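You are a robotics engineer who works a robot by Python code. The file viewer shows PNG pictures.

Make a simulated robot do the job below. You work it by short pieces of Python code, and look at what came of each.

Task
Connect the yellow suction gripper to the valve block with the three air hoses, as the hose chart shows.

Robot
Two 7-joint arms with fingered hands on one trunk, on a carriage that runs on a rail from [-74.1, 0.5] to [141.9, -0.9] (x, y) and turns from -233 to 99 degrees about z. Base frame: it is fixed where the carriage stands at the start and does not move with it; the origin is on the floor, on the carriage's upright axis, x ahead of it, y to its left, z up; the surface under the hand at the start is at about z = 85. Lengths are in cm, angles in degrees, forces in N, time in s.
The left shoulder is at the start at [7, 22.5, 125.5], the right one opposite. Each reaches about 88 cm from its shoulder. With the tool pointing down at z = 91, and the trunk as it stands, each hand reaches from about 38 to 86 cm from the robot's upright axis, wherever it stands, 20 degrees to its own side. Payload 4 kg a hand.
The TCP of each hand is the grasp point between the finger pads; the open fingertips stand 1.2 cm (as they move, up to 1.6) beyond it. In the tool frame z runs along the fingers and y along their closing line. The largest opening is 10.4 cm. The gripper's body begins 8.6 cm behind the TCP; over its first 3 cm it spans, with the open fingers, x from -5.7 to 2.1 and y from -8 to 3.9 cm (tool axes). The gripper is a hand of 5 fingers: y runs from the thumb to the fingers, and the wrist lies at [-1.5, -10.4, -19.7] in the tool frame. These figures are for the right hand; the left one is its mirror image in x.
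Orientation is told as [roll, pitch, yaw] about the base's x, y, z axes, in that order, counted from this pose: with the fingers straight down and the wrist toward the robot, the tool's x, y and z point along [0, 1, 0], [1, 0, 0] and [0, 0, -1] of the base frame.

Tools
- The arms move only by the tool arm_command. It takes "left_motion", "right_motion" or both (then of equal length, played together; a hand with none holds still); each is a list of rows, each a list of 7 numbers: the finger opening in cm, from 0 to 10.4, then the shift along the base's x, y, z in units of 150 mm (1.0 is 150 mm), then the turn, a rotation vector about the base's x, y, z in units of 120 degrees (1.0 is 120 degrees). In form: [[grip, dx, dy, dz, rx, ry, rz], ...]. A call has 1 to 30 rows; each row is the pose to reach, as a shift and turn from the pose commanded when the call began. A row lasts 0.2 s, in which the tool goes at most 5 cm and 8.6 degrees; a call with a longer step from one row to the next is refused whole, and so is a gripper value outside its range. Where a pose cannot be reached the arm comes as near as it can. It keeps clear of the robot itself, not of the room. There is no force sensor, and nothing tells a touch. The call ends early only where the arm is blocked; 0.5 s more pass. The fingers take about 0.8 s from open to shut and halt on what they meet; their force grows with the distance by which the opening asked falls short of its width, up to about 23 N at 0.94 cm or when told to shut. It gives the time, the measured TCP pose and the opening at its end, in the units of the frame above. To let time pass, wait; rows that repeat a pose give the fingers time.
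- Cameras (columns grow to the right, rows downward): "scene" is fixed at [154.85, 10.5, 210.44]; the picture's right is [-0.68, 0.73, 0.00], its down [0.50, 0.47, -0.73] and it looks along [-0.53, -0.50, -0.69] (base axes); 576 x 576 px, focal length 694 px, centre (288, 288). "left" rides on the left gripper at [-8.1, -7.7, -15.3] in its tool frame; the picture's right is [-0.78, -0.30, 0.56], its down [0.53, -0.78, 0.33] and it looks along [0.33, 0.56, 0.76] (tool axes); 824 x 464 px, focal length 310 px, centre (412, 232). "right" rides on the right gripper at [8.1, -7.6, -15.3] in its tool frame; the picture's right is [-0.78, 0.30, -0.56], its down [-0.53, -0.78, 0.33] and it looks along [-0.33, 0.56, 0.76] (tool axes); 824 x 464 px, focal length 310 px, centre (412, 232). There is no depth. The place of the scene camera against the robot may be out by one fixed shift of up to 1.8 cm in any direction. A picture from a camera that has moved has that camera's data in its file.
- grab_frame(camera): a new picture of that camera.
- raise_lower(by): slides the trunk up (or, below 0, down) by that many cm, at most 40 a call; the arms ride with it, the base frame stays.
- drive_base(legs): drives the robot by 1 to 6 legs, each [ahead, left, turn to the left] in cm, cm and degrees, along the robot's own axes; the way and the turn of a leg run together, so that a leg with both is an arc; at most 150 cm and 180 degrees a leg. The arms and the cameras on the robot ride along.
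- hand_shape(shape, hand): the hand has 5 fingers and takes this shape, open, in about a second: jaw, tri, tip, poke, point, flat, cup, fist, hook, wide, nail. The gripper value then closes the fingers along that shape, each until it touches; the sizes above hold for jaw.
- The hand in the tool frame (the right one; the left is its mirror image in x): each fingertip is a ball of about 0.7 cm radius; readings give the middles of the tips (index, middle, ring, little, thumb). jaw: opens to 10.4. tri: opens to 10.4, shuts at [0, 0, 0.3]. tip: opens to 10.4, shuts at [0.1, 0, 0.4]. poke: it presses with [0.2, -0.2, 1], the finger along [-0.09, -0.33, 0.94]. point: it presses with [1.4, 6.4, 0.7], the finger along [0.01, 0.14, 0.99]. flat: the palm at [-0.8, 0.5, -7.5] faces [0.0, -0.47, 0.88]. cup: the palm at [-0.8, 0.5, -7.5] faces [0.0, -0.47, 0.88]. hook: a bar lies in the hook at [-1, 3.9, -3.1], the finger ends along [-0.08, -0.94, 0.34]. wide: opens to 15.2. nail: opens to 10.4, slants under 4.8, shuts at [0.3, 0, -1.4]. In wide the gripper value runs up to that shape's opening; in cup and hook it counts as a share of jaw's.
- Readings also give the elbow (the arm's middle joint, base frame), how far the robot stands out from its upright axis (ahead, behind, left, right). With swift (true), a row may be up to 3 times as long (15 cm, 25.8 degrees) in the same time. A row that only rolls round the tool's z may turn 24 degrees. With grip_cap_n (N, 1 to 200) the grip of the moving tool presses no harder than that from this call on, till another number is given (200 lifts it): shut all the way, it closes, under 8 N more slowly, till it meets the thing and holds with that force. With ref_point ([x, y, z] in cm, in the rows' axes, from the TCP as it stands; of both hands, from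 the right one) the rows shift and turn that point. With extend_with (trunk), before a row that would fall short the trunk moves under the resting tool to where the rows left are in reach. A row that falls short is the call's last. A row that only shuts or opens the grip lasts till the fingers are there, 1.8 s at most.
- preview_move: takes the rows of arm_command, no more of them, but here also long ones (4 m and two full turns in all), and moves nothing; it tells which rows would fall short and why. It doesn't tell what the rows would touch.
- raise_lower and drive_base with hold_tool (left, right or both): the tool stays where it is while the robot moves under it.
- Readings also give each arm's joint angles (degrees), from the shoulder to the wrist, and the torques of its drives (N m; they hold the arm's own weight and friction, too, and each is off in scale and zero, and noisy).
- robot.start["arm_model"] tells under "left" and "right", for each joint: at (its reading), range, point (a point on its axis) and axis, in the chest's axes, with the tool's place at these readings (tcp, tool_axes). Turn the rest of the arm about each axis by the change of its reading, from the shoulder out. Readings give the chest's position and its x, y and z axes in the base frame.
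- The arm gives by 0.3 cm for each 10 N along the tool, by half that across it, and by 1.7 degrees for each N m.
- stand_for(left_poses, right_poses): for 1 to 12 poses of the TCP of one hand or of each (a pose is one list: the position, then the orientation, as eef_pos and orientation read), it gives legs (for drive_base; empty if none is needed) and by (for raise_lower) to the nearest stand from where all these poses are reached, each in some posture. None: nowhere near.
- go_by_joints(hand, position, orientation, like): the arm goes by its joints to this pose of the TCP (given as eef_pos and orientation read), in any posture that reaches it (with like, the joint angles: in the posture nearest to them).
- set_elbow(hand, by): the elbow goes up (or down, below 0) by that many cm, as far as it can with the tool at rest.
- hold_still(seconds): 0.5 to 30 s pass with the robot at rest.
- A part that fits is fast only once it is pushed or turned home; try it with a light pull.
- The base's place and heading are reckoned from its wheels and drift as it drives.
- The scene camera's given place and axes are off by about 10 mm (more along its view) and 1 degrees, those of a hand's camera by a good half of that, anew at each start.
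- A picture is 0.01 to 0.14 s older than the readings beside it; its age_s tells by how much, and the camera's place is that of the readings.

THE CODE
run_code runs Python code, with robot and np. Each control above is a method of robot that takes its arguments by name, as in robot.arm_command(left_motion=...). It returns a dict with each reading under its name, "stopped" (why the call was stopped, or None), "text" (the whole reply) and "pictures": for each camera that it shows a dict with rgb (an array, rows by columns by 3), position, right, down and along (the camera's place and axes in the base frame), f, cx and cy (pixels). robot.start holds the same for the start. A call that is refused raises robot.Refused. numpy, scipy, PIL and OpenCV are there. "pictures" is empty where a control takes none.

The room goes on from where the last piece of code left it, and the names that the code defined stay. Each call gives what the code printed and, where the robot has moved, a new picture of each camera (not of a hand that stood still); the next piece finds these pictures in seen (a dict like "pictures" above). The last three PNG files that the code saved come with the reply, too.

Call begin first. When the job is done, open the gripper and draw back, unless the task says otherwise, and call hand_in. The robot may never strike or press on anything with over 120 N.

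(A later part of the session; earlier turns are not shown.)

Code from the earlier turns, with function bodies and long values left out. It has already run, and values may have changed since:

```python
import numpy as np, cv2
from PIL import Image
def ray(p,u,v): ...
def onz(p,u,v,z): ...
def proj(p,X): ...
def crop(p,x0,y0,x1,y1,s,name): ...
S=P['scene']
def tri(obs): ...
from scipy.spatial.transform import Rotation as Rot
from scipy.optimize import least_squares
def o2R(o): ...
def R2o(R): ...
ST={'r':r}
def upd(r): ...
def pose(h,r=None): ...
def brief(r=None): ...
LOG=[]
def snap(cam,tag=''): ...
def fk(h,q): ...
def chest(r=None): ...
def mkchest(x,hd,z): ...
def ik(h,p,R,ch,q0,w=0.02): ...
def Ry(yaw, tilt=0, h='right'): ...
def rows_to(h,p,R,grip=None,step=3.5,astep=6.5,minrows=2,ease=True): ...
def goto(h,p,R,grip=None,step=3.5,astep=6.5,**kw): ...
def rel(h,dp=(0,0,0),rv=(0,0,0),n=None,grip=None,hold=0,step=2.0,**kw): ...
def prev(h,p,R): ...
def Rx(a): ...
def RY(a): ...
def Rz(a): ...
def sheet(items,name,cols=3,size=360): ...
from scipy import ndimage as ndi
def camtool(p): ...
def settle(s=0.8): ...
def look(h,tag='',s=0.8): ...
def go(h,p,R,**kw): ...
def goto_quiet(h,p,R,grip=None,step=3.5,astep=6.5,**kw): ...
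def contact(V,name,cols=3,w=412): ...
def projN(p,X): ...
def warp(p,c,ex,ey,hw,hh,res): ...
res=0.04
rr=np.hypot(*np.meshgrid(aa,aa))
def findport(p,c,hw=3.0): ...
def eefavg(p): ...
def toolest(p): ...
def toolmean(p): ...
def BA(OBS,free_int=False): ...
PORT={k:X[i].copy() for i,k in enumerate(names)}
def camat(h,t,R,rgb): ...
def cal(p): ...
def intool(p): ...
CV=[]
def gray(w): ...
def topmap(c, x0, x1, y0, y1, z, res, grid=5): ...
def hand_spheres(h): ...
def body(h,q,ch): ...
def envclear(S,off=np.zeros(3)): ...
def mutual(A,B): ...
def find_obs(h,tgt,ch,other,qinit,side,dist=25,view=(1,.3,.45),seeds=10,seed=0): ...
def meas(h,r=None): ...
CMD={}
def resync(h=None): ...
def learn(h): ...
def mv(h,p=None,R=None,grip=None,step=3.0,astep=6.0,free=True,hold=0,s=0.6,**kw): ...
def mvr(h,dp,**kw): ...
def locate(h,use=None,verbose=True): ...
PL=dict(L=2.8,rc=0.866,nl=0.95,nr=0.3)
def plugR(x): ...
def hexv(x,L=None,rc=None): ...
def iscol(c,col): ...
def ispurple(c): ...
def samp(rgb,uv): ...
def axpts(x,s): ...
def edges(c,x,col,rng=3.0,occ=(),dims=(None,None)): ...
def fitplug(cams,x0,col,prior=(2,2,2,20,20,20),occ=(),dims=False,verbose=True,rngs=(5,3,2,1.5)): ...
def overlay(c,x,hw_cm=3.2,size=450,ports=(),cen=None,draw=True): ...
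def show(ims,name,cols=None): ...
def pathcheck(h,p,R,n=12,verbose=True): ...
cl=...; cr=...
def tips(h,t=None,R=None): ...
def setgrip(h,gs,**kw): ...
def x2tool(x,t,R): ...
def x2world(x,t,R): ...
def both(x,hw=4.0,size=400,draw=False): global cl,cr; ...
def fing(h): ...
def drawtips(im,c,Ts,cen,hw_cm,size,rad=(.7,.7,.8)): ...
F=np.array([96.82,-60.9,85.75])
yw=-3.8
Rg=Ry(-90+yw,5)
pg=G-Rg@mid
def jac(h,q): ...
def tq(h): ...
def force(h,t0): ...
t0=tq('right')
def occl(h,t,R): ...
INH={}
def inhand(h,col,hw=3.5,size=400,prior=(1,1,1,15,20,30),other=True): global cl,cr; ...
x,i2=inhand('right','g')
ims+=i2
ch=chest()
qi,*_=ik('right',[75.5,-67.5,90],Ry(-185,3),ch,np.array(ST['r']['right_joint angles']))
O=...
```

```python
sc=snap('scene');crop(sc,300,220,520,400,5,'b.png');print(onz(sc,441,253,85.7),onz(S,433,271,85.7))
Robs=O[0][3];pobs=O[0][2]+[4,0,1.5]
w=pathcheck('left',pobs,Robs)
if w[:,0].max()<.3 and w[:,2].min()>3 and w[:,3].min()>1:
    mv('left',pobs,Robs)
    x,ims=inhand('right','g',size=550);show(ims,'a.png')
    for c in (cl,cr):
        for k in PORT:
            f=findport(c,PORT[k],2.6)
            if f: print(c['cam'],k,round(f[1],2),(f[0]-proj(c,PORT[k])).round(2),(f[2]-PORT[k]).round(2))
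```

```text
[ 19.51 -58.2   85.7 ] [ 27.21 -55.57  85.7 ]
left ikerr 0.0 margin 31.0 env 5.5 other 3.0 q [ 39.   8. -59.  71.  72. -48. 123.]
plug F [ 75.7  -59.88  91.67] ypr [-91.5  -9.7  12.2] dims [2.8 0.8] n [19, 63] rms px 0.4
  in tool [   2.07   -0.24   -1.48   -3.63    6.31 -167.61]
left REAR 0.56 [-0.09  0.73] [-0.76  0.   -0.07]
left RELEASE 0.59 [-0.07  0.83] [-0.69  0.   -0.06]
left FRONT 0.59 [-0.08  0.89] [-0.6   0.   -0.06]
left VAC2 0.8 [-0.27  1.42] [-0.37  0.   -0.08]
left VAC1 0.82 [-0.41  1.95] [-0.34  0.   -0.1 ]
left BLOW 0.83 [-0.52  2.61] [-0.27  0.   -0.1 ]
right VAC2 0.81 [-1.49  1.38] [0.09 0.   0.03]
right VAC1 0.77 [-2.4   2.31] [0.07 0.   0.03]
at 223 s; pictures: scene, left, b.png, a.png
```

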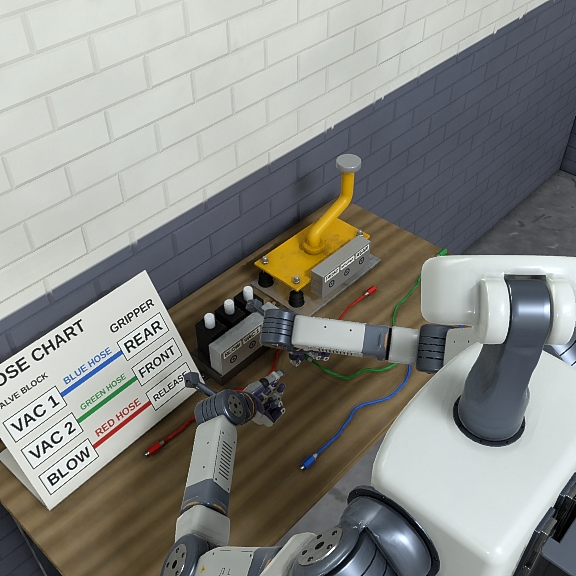

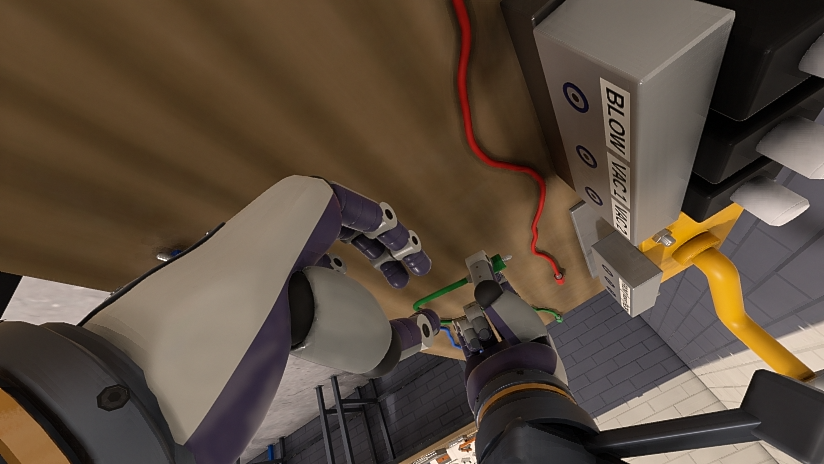

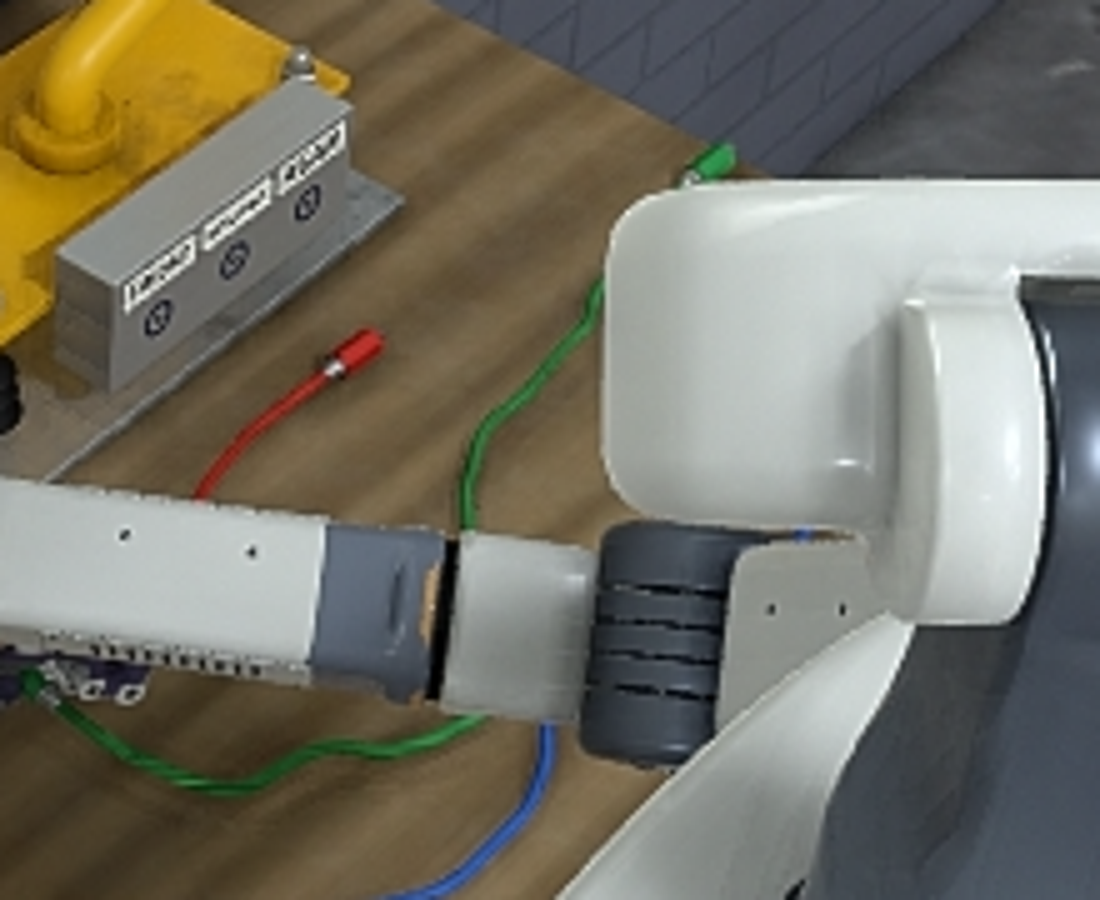

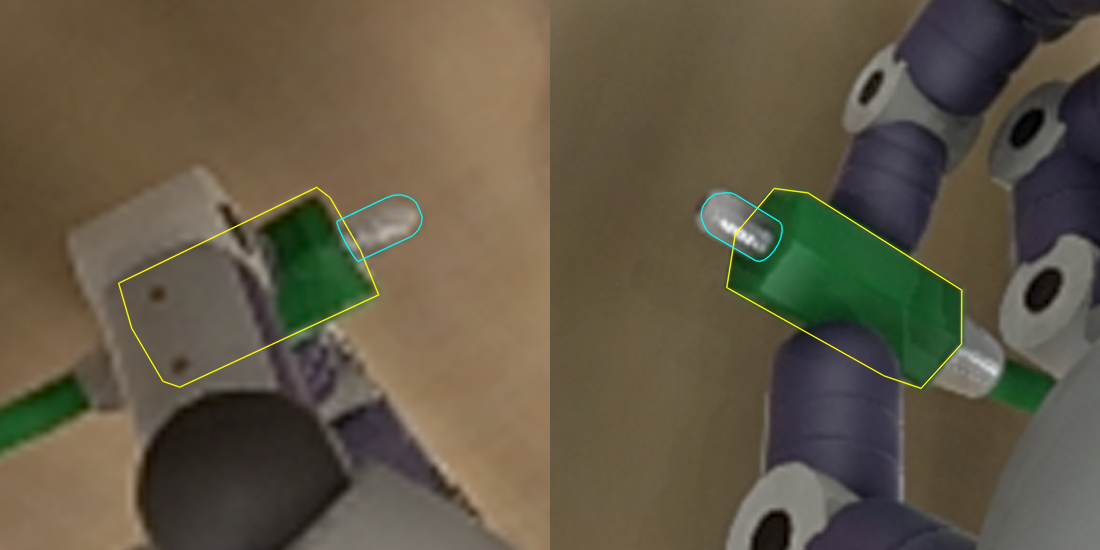

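```python
# ring radii from a frontal close view
w=warp(CV[6],PORT['BLOW'],[-1,0,0],[0,0,-1],1.28,1.28,res)[...,:2].mean(2)
print([(round(r_,2),int(w[(rr>r_-.025)&(rr<r_+.025)].mean())) for r_ in np.arange(.05,1.25,.05)])
im1=warp(CV[6],PORT['VAC1']+[0,0,1],[-1,0,0],[0,0,-1],11,6,.025).copy()
for z in range(87,99): cv2.putText(im1,'-%d'%z,(0,int((92.39+6-z)/.025)+4),0,.4,(255,255,0),1)
t,R=cr['t'],cr['R'];ims=[]
for yt in (-4,0,3):
    im=warp(cl,t+R@[0,yt,-6],R[:,0],R[:,2],5,7,.03).copy();im=(255*(im/255.)**.7).astype(np.uint8)
    for xx in range(-4,5):
        cv2.putText(im,str(xx),(int((xx+5)/.03)-4,12),0,.4,(255,255,0),1)
        for zz in range(-12,2): cv2.circle(im,(int((xx+5)/.03),int((zz+13)/.03)),1,(255,255,0),-1)
    for zz in range(-12,2): cv2.putText(im,str(zz),(0,int((zz+13)/.03)+4),0,.4,(255,255,0),1)
    ims.append(im)
show(ims,'a.png');Image.fromarray(im1).save('b.png')
```

```text
[(np.float64(0.05), 9), (np.float64(0.1), 6), (np.float64(0.15), 3), (np.float64(0.2), 6), (np.float64(0.25), 27), (np.float64(0.3), 69), (np.float64(0.35), 105), (np.float64(0.4), 111), (np.float64(0.45), 102), (np.float64(0.5), 97), (np.float64(0.55), 98), (np.float64(0.6), 102), (np.float64(0.65), 104), (np.float64(0.7), 96), (np.float64(0.75), 64), (np.float64(0.8), 29), (np.float64(0.85), 11), (np.float64(0.9), 6), (np.float64(0.95), 11), (np.float64(1.0), 32), (np.float64(1.05), 64), (np.float64(1.1), 94), (np.float64(1.15), 104), (np.float64(1.2), 102)]
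at 223 s; pictures: a.png, b.png
```

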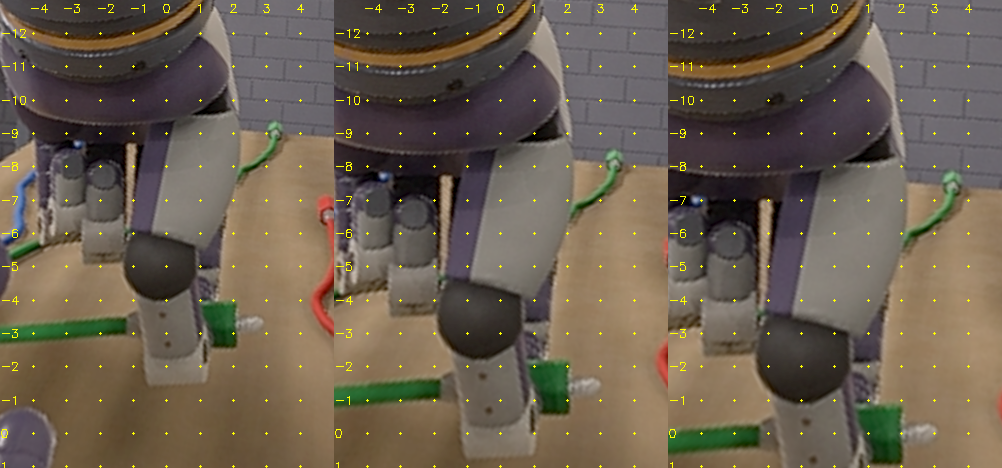

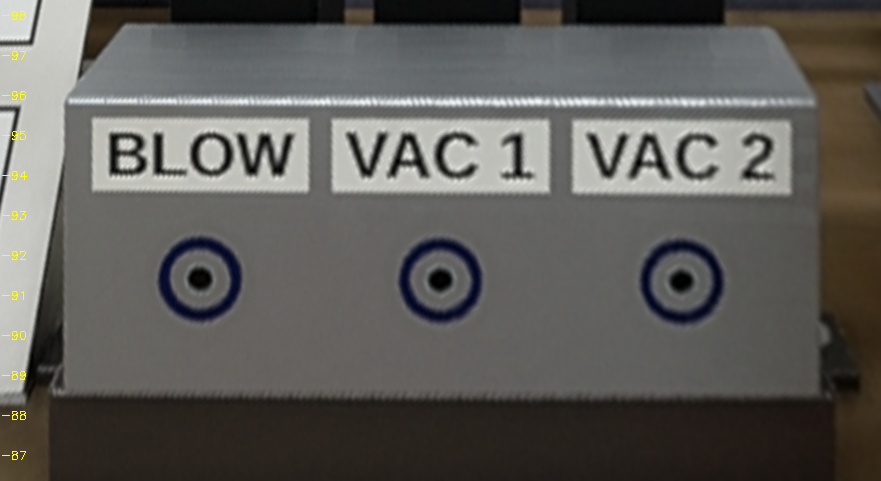

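```python
aa=np.arange(-1.28,1.29,res);rr=np.hypot(*np.meshgrid(aa,aa))
TEM=ndi.gaussian_filter(1-(((rr>0.75)&(rr<1.04))|(rr<0.28)).astype(np.float32),1.8)
ims=[]
for c in (CV[6],CV[17],CV[7],CV[18]):
    im=warp(c,[81.5,-78,98],[-1,0,0],[0,0,-1],11,6,.04).copy()
    for z in range(93,104):
        cv2.putText(im,'-%d'%z,(0,int((104-z)/.04)+4),0,.4,(255,255,0),1)
        for xx in range(72,92,2): cv2.circle(im,(int((92.5-xx)/.04),int((104-z)/.04)),1,(255,255,0),-1)
    ims.append(im)
show(ims,'b.png',2)
# look at the right hand's camera housing with the left camera
im=warp(cl,cr['position'],[0,-1,0],[0,0,-1],8,8,.025).copy();print(cr['position'])
for a_ in range(-7,8):
    for b_ in range(-7,8): cv2.circle(im,(int((a_+8)/.025),int((b_+8)/.025)),3 if a_==b_==0 else 1,(255,255,0),-1)
Image.fromarray(im).save('a.png')
```

```text
[ 81.55 -65.48 104.22]
at 223 s; pictures: b.png, a.png
```

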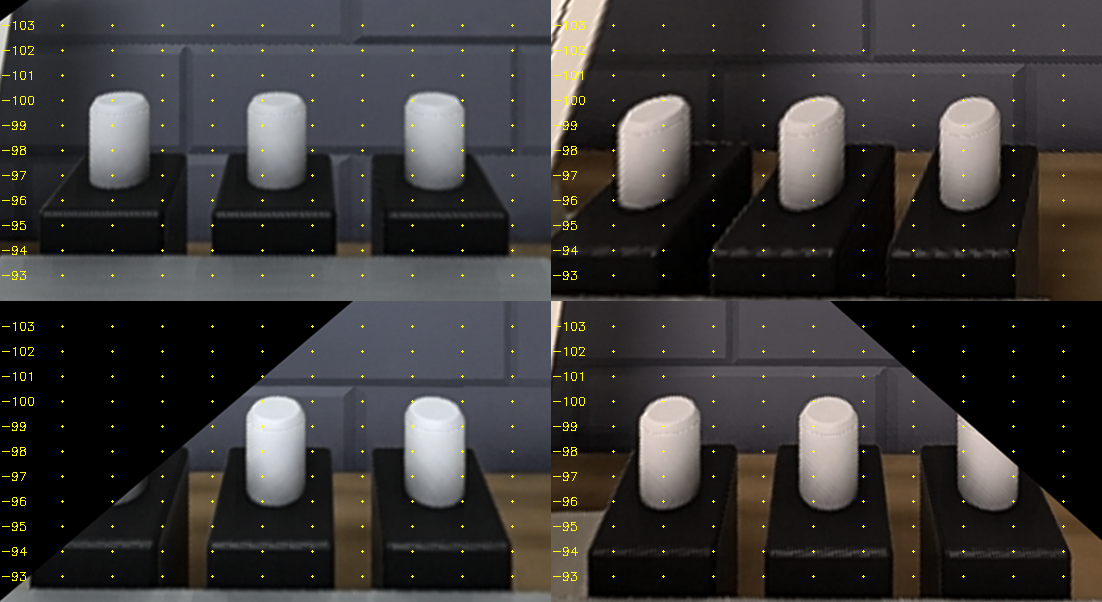

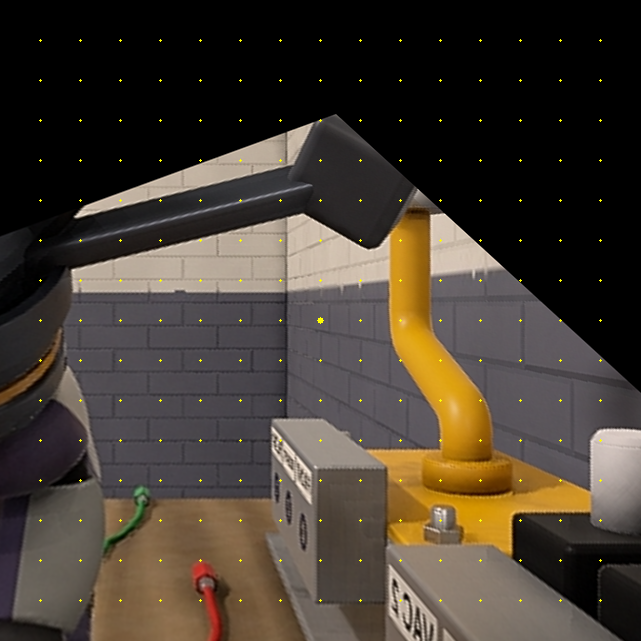

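```python
def anchor(c,keys=None,verbose=True,thr=.72):
    ob=[]
    for k in (keys or PORT):
        f=findport(c,PORT[k],2.2)
        if f and f[1]>thr: ob.append((k,f[0]))
    if not ob: return c
    Rc=np.array([c['right'],c['down'],c['along']]).T
    def mk(y):
        Q=Rot.from_rotvec(y[3:],degrees=True).as_matrix()@Rc;d=dict(c);d.update(position=c['position']+y[:3],right=Q[:,0],down=Q[:,1],along=Q[:,2]);return d
    def f(y):
        d=mk(y);return np.r_[np.concatenate([(proj(d,PORT[k])-uv)/.2 for k,uv in ob]),y[:3]/.15,y[3:]/.12]
    s=least_squares(f,np.zeros(6),loss='soft_l1');d=mk(s.x);d['shift']=s.x
    if verbose: print('  anchor',c['cam'],[k for k,_ in ob],s.x.round(2),'res',np.abs(s.fun[:-6]).max().round(1))
    return d
AXY=-90.37
def portframe(k): return PORT[k],Rz(AXY)     # x into the port, y = +x base, z up
def report(x,k):
    P_,Q=portframe(k);tip=axpts(x,[PL['nl']])[0]
    print('  tip (depth,dx,dz)',(Q.T@(tip-P_)).round(2),'face',(Q.T@(x[:3]-P_)).round(2),'yaw err',round(x[3]-AXY,1),'pitch',round(x[4],1))
def watch(h,col,k,hw=3.0,size=500,prior=(.5,.5,.5,6,6,10),keys=None):
    global cl,cr
    cl=anchor(cal(snap('left')),keys);cr=anchor(cal(snap('right')),keys);c=cr if h=='right' else cl
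    t,R=c['t'],c['R']
    if 'shift' in c: t=t+c['shift'][:3]
    x=fitplug([cl,cr],x2world(INH[h],t,R),col,prior=prior,occ=occl(h,t,R),rngs=(4,3,2,1.5))
    INH[h]=x2tool(x,t,R);print('  in tool',INH[h].round(2));report(x,k)
    cen=(axpts(x,[0])[0]+PORT[k])/2 if np.linalg.norm(x[:3]-PORT[k])<4 else None
    return x,[overlay(q,x,hw,size,ports=[k],cen=cen) for q in (cl,cr)]
def align(h,x,k,depth,pitch=0,yawfix=True,dx=0,dz=0,**kw):
    # move so that the nozzle tip is at 'depth' on the port's axis and the plug has the given pitch
    P_,Q=portframe(k);tip=axpts(x,[PL['nl']])[0];want=P_+Q@[depth,dx,dz]
    yaw=AXY if yawfix else x[3];pit=x[4] if pitch is None else pitch
    D=Rot.from_euler('ZY',[yaw,pit],degrees=True).as_matrix()@Rot.from_euler('ZY',[x[3],x[4]],degrees=True).as_matrix().T
    p0,Q0,_=CMD[h];lever=Q0@(INH[h][:3]+plugR(INH[h])[:,0]*PL['nl'])
    p=p0+(want-tip)+lever-D@lever;print('  move',(p-p0).round(2),'to',p.round(2),R2o(D@Q0).round(1))
    return mv(h,p,D@Q0,**kw)
x,ims=watch('right','g','VAC2')
align('right',x,'VAC2',-4.0,pitch=-5,step=1.0,astep=2);brief()
x,i2=watch('right','g','VAC2');show(ims+i2,'a.png',2)
```

```text
anchor left ['VAC2', 'VAC1', 'BLOW'] [ 0.11 -0.08 -0.03 -0.01 -0.02 -0.01] res 0.3
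  anchor right ['VAC2', 'VAC1'] [-0.06  0.02  0.03  0.    0.01 -0.  ] res 0.0
plug F [ 75.57 -59.82  91.55] ypr [-92.2  -7.8  13.2] dims [2.8 0.8] n [20, 64] rms px 0.32
  in tool [   2.03   -0.16   -1.33   -2.93    4.49 -166.68]
  tip (depth,dx,dz) [-8.74  0.03  0.28] face [-9.7   0.06  0.15] yaw err -1.8 pitch -7.8
  move [-0.15 -4.66 -0.13] to [ 75.35 -62.66  89.89] [  0.2  -0.1 176.8]
left [87.73, -55.31, 95.89] [-71.3, 83.4, -68.3] gap 2.03 q [40.4, 9.2, -61.9, 70.6, 74.3, -45.6, 124.1]
right [75.21, -62.72, 89.96] [0.4, 0.0, 176.7] gap 0.83 q [45.2, 16.3, -45.5, 57.1, 7.2, -103.3, 116.0]
stopped None t 224.5 base [103.9, -0.85, -89.8] chest [104.03, -0.63, 135.55]
  anchor left ['VAC2', 'VAC1', 'BLOW'] [ 0.13 -0.08 -0.03 -0.01 -0.02 -0.02] res 0.5
plug F [ 75.44 -64.71  91.33] ypr [-91.5  -3.1  12.2] dims [2.8 0.8] n [15, 67] rms px 0.42
  in tool [   2.08   -0.21   -1.41   -1.81    2.66 -167.78]
  tip (depth,dx,dz) [-3.84 -0.05 -0.02] face [-4.81 -0.03 -0.07] yaw err -1.2 pitch -3.1
at 225 s; pictures: scene, right, a.png
```

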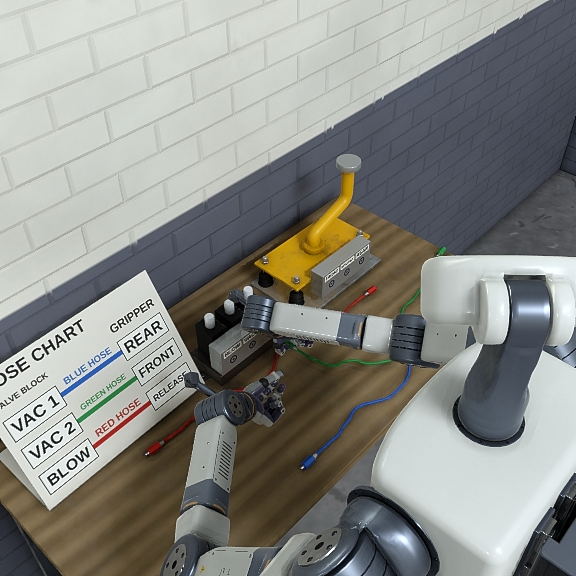

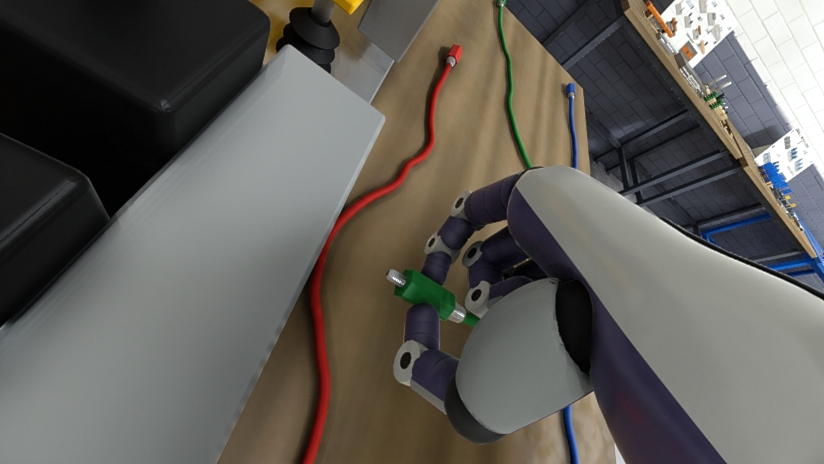

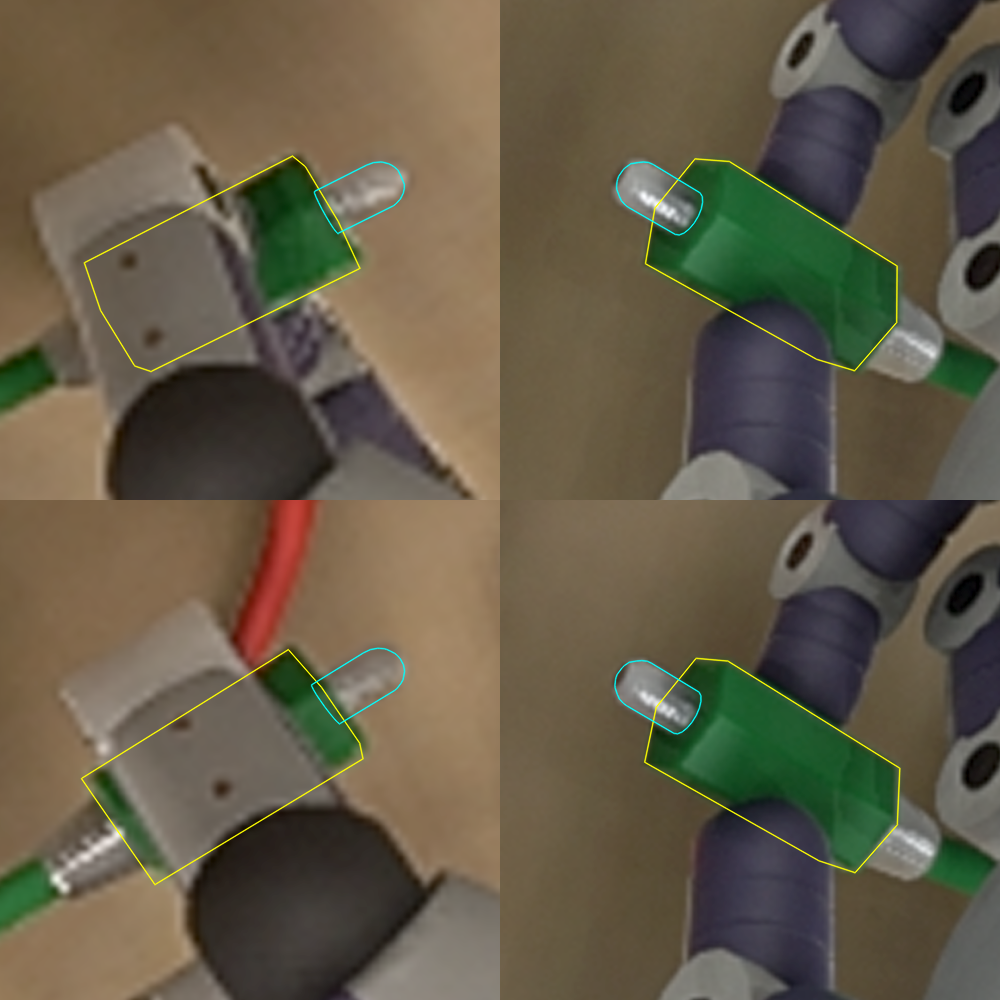

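```python
p=CMD['left'][0]+[0,-4.5,0];w=pathcheck('left',p,CMD['left'][1],n=3)
if w[:,3].min()>0: mv('left',p)
x,ims=watch('right','g','VAC2')
align('right',x,'VAC2',-0.7,pitch=None,step=.7)
x,i2=watch('right','g','VAC2');show(ims+i2,'a.png',2)
```

```text
left ikerr 0.0 margin 29.0 env 5.5 other 3.1 q [ 47.   6. -65.  57.  86. -45. 115.]
  anchor left ['BLOW'] [ 0.13 -0.13 -0.12 -0.01 -0.03  0.02] res 0.1
plug F [ 75.39 -64.65  91.25] ypr [-90.6  -4.6  13.7] dims [2.8 0.8] n [19, 63] rms px 0.4
  in tool [   2.     -0.14   -1.28   -2.7     4.12 -166.28]
  tip (depth,dx,dz) [-3.9  -0.1  -0.07] face [-4.87 -0.09 -0.15] yaw err -0.3 pitch -4.6
  move [ 0.06 -3.2   0.07] to [ 75.41 -65.86  89.96] [  0.2  -0.1 177. ]
  anchor left ['BLOW'] [ 0.1  -0.12 -0.09 -0.01 -0.03  0.02] res 0.1
plug F [ 75.49 -68.03  91.38] ypr [-91.9  -0.3  21.6] dims [2.8 0.8] n [18, 17] rms px 0.11
  in tool [   2.1    -0.21   -1.31   -0.86   -0.06 -158.33]
  tip (depth,dx,dz) [-0.52  0.01 -0.02] face [-1.49  0.03 -0.02] yaw err -1.6 pitch -0.3
at 229 s; pictures: scene, right, left, a.png
```

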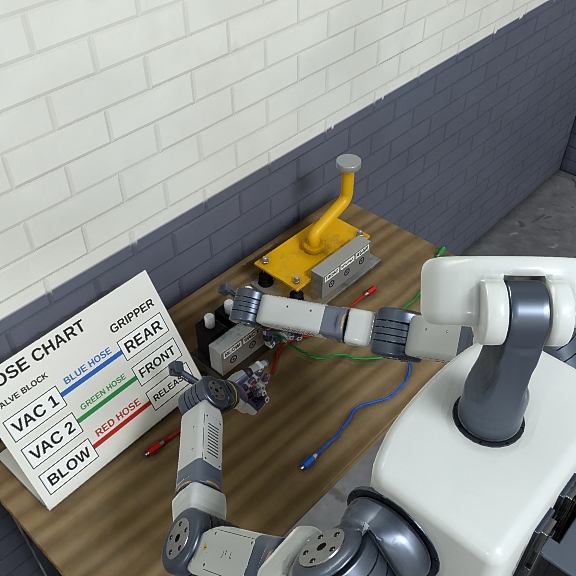

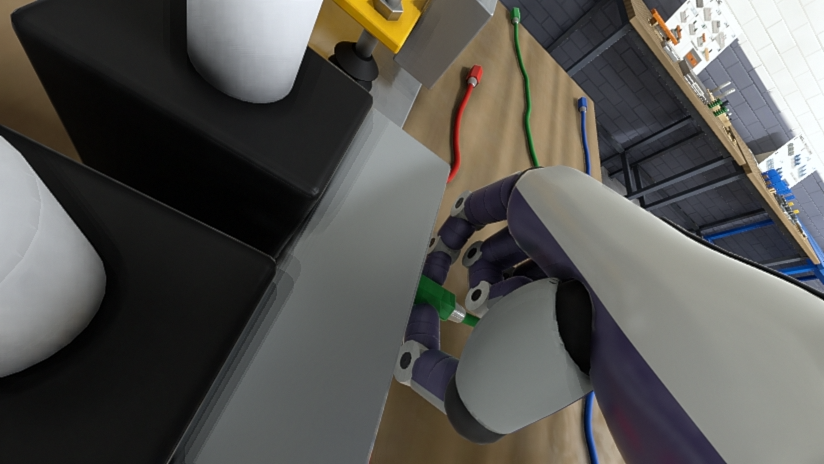

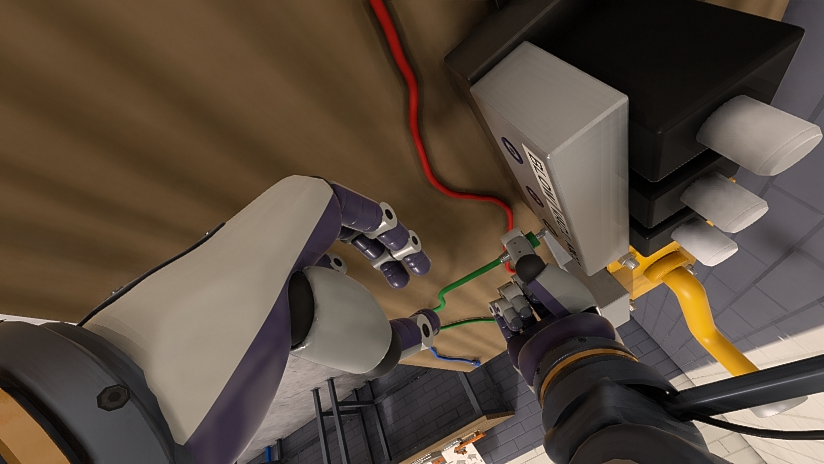

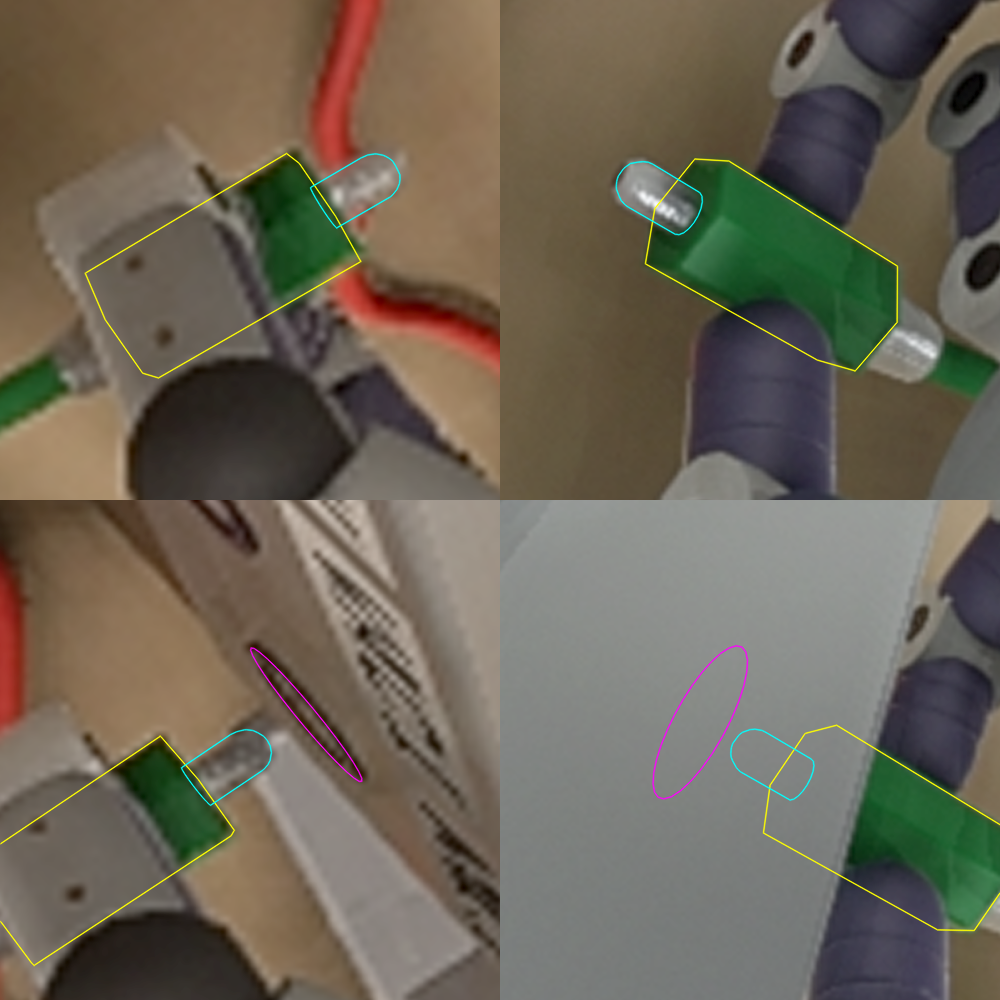

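```python
AX=Rz(AXY)[:,0]
def oth(h): return 'left' if h=='right' else 'right'
def sideview(h,k,hw=2.2,size=300,keys=None,label=None):
    c=anchor(cal(snap(oth(h))),keys,verbose=False);P_,Q=portframe(k)
    # rectified onto the vertical plane through the port's axis: depth to the right, z up
    rs=2*hw/size;im=warp(c,P_-AX*1.0,AX,[0,0,-1],hw,hw,rs)[:size,:size].copy();im=(255*(im/255.)**.7).astype(np.uint8)
    u0=int((hw+1.0)/rs);v0=size//2
    for d in np.arange(-3,1.01,.5): cv2.line(im,(int(u0+d/rs),0),(int(u0+d/rs),14 if abs(d-round(d))<.1 else 7),(255,255,0),1)
    cv2.line(im,(u0,0),(u0,40),(255,0,255),1);cv2.line(im,(u0,size-40),(u0,size),(255,0,255),1);cv2.line(im,(size-25,v0),(size,v0),(255,0,255),1);cv2.line(im,(0,v0),(25,v0),(255,0,255),1)
    if label: cv2.putText(im,label,(4,size-6),0,.5,(255,255,255),1)
    return im,c
def push(h,k,steps,t0,fmax=12,**kw):
    ims=[];tot=0
    for s in steps:
        mvr(h,AX*s,free=False,s=.5,**kw);tot+=s;f=force(h,t0);T=np.array(ST['r'][h+'_fingertips'])[[0,4]]
        print(round(tot,2),'F',f.round(1),'dev',(meas(h)[0]-CMD[h][0]).round(2),'tips',T.tolist())
        ims.append(sideview(h,k,label='%.2f'%tot)[0])
        if abs(f@AX)>fmax: break
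    return ims
t0=tq('right');ims=[sideview('right','VAC2',label='0')[0]]
ims+=push('right','VAC2',[.4,.3,.25,.25,.2,.2,.2],t0,fmax=7);show(ims,'a.png',4)
```

```text
0.4 F [ 0. -0.  0.] dev [0.07 0.08 0.12] tips [[0.58, 0.95, -1.44], [0.43, -1.42, -1.49]]
0.7 F [-0.5  0.6  0.1] dev [-0.07  0.    0.08] tips [[0.58, 0.95, -1.44], [0.47, -1.32, -1.49]]
0.95 F [-0.4  2.1 -0.1] dev [0.01 0.2  0.02] tips [[0.58, 0.95, -1.44], [0.47, -1.32, -1.49]]
1.2 F [-1.   4.5  0.1] dev [ 0.03  0.3  -0.05] tips [[0.58, 0.95, -1.44], [0.44, -1.28, -1.48]]
1.4 F [-1.1  5.6  0.2] dev [ 0.07  0.29 -0.12] tips [[0.58, 0.95, -1.44], [0.44, -1.28, -1.48]]
1.6 F [-0.5  7.6  0.3] dev [-0.19  0.32 -0.01] tips [[0.58, 0.95, -1.44], [0.32, -1.3, -1.48]]
at 235 s; pictures: scene, right, a.png
```

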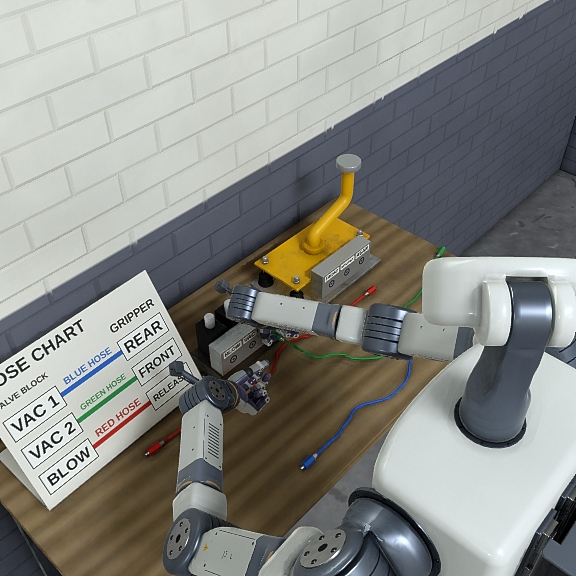

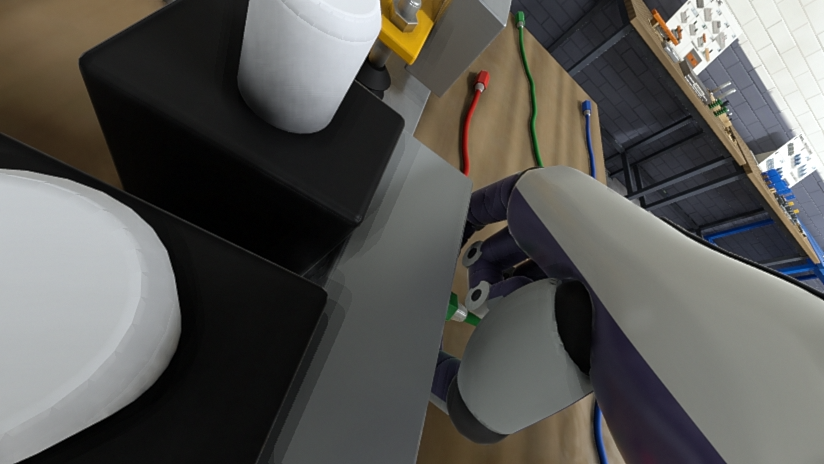

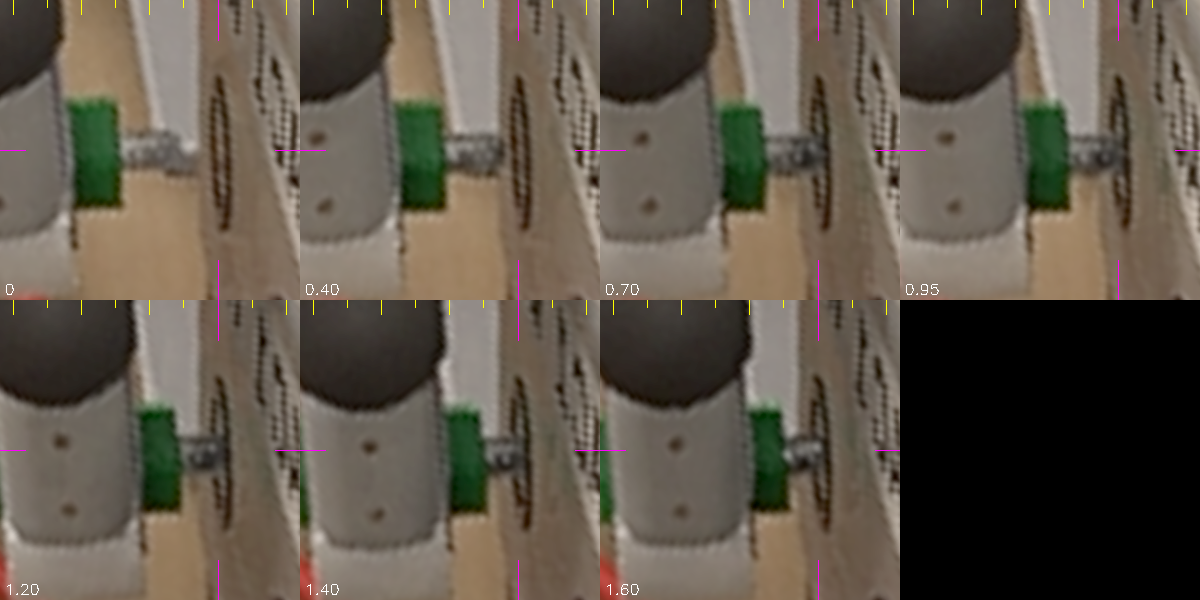

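```python
im1,c=sideview('right','VAC2',hw=2.6,size=600)
cr=cal(snap('right'));old=cal(LOG[[i for i,p in enumerate(LOG) if p['cam']=='right'][-3]])
xo=x2world(INH['right'],cr['t'],cr['R'])
show([im1,overlay(c,xo,2.5,600,draw=False,cen=PORT['VAC2']-AX),overlay(intool(LOG[-1]),INH['right'],3,600),overlay(intool(LOG[[i for i,p in enumerate(LOG) if p['cam']=='right'][-3]]),INH['right'],3,600)],'a.png',2)
print(force('right',t0),meas('right')[0],R2o(meas('right')[1]),CMD['right'][0],R2o(CMD['right'][1]))
```

```text
[-0.48  7.56  0.27] [ 75.22 -67.15  89.96] [  0.35  -0.06 177.  ] [ 75.4  -67.46  89.98] [  0.24  -0.11 177.06]
at 235 s; pictures: a.png
```

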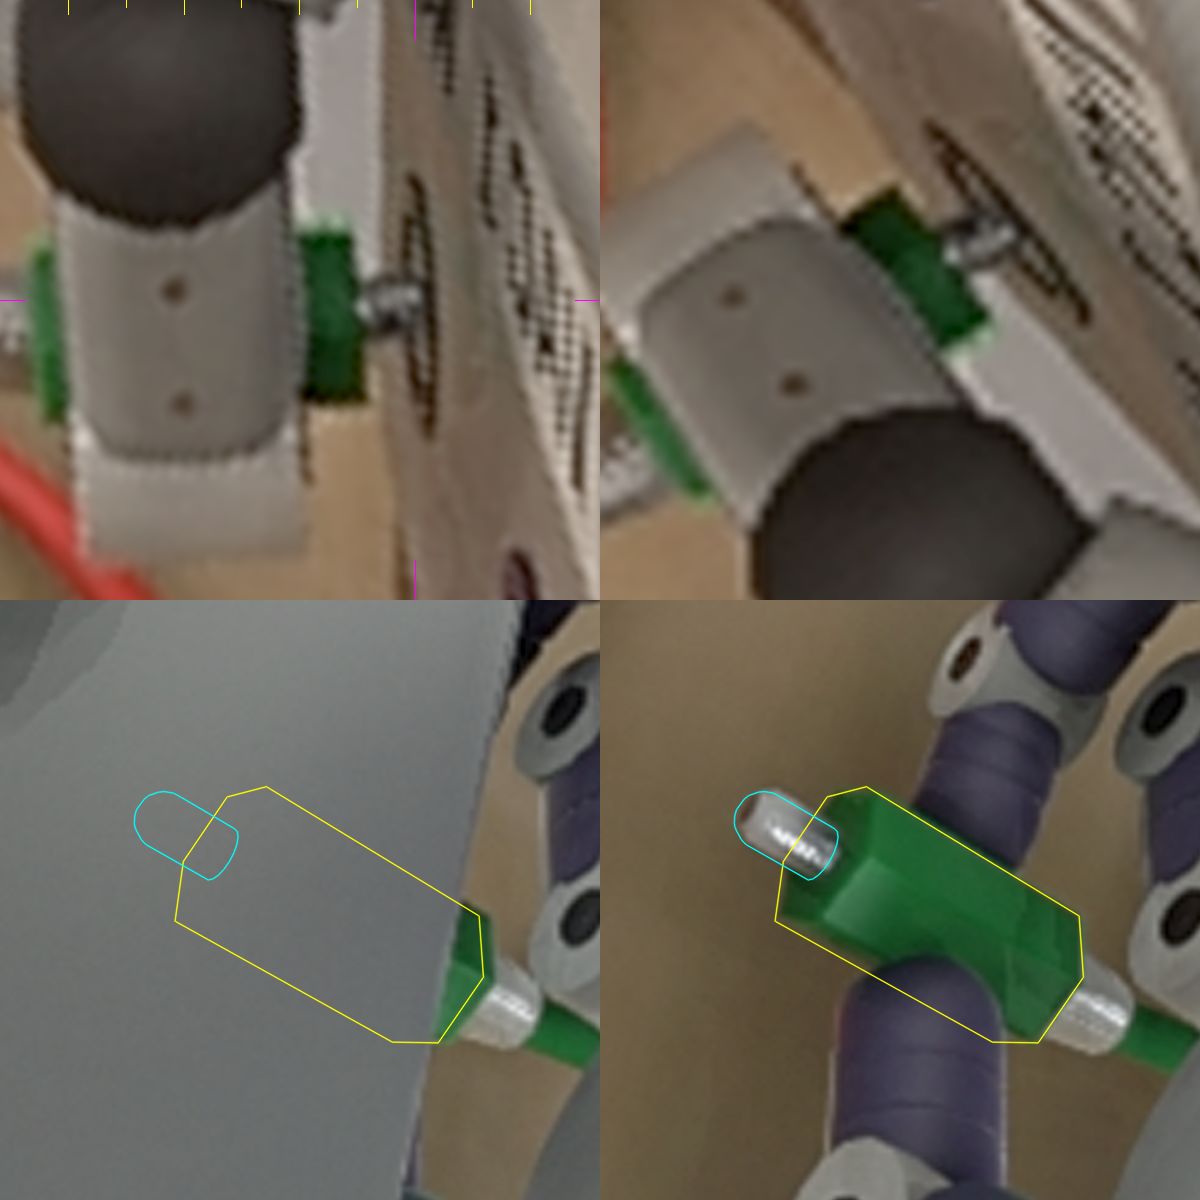

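```python
setgrip('right',[0,0],grip_cap_n=20)
mvr('right',[-.04,0,.08],free=False);print(force('right',t0))
ims=[sideview('right','VAC2',label='0')[0]]
ims+=push('right','VAC2',[.2,.2,.2,.2,.2],t0,fmax=13);show(ims,'a.png',3)
```

```text
gap 0.73 [[0.32, 0.97, -1.34], [-0.92, -0.23, -5.87], [0.32, -1.3, -1.48]]
[ 0.59  6.75 -0.11]
0.2 F [-0.2  9.7  0.2] dev [-0.03  0.38 -0.04] tips [[0.31, 1.01, -1.23], [0.32, -1.3, -1.48]]
0.4 F [-1.1  9.9  0.2] dev [-0.02  0.41 -0.08] tips [[0.34, 0.98, -1.42], [0.14, -1.29, -1.46]]
0.6 F [-0.5 10.   0.1] dev [-0.01  0.34 -0.05] tips [[0.54, 0.94, -1.4], [0.14, -1.29, -1.46]]
0.8 F [-0.3 13.   1.6] dev [ 0.01  0.56 -0.07] tips [[0.54, 0.94, -1.4], [0.14, -1.29, -1.46]]
at 241 s; pictures: scene, right, a.png
```

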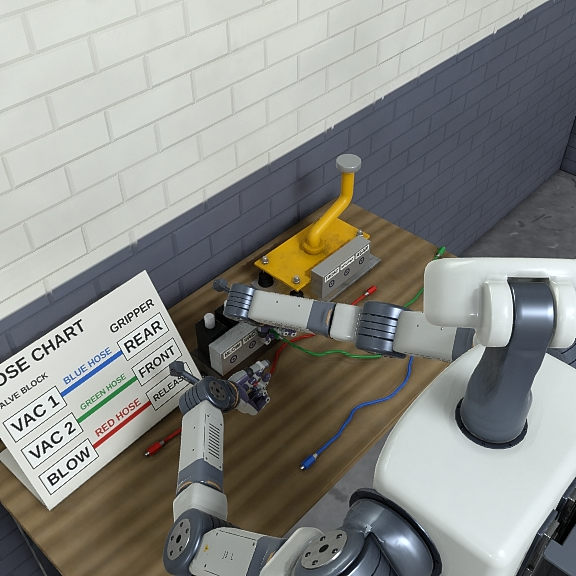

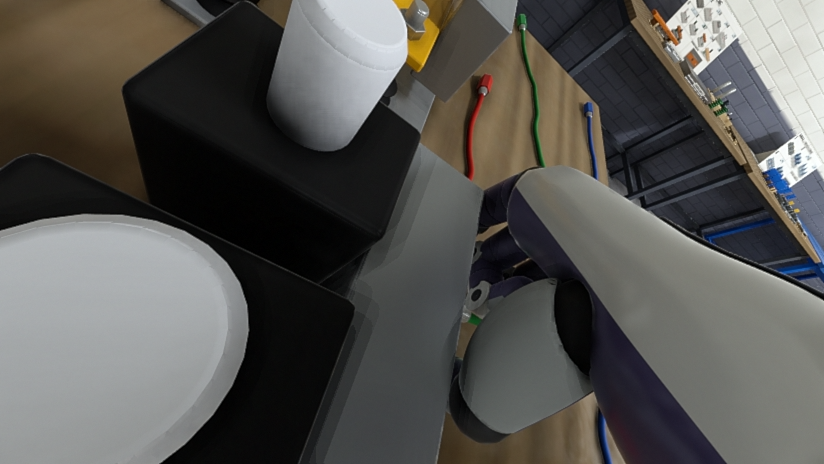

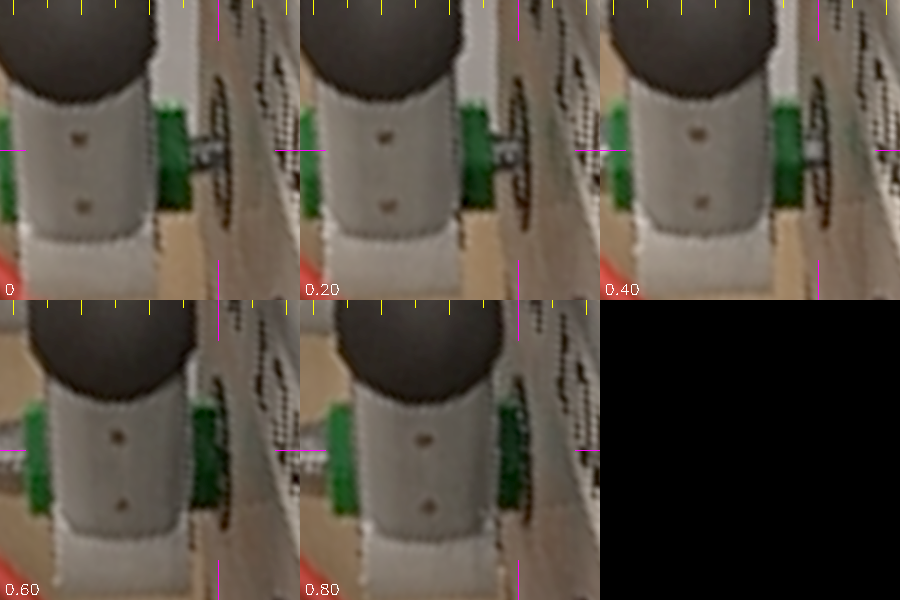

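```python
ims=push('right','VAC2',[.12],t0,fmax=20)
ims+=push('right','VAC2',[-.5,-.35,-.2,-.15,-.15],t0,fmax=30) if False else []
for s in (-.5,-.3,-.2,-.15,-.15,-.1):
    ims+=push('right','VAC2',[s],t0,fmax=30)
    if force('right',t0)@AX>3.0: break
show(ims,'a.png',4)
```

```text
0.12 F [ 0.5 14.8  2.1] dev [-0.05  0.62  0.01] tips [[0.38, 0.95, -1.38], [0.14, -1.29, -1.46]]
-0.5 F [0.1 5.9 2.1] dev [ 0.02  0.2  -0.08] tips [[0.38, 0.95, -1.38], [0.38, -1.25, -1.54]]
-0.3 F [0.2 1.1 0.8] dev [ 0.02  0.02 -0.11] tips [[0.38, 0.95, -1.38], [0.49, -1.3, -1.47]]
-0.2 F [ 1.1 -3.1  1.2] dev [ 0.03 -0.18  0.03] tips [[0.42, 0.86, -1.37], [0.56, -1.35, -1.46]]
at 246 s; pictures: scene, a.png
```

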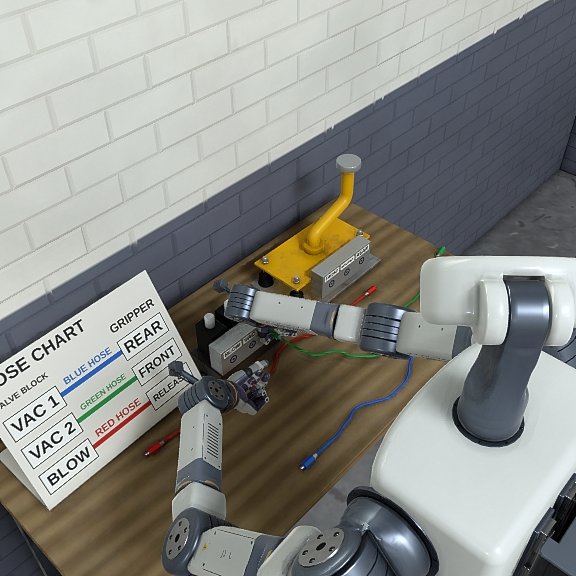

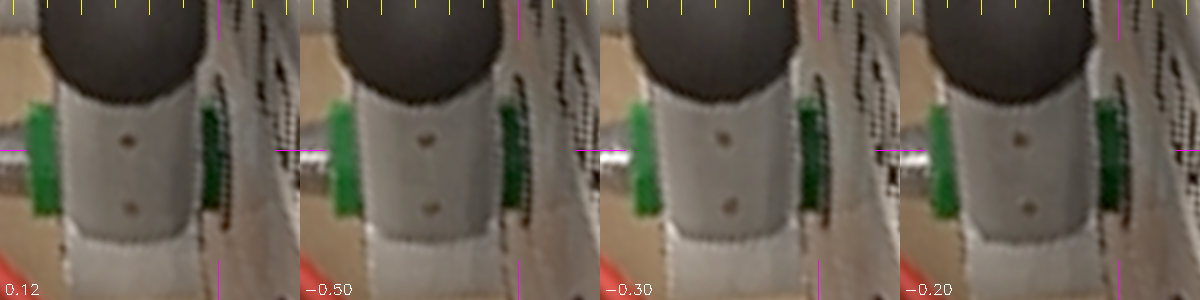

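```python
mvr('right',AX*.2,free=False);print(force('right',t0))
setgrip('right',[1.2,2.0,2.8,2.8])
ims=[sideview('right','VAC2',3,450)[0]]
mvr('right',[0,.6,1.0],step=.6);mvr('right',[0,2,5],step=1.2)
ims+=[sideview('right','VAC2',3,450)[0]];show(ims,'a.png')
mvr('right',[0,8,8])
```

```text
[-0.39 -0.82 -0.19]
gap 2.82 [[0.26, 2.21, -1.44], [-0.88, -0.45, -4.72], [0.14, -2.23, -1.49]]
at 255 s; pictures: scene, right, a.png
```

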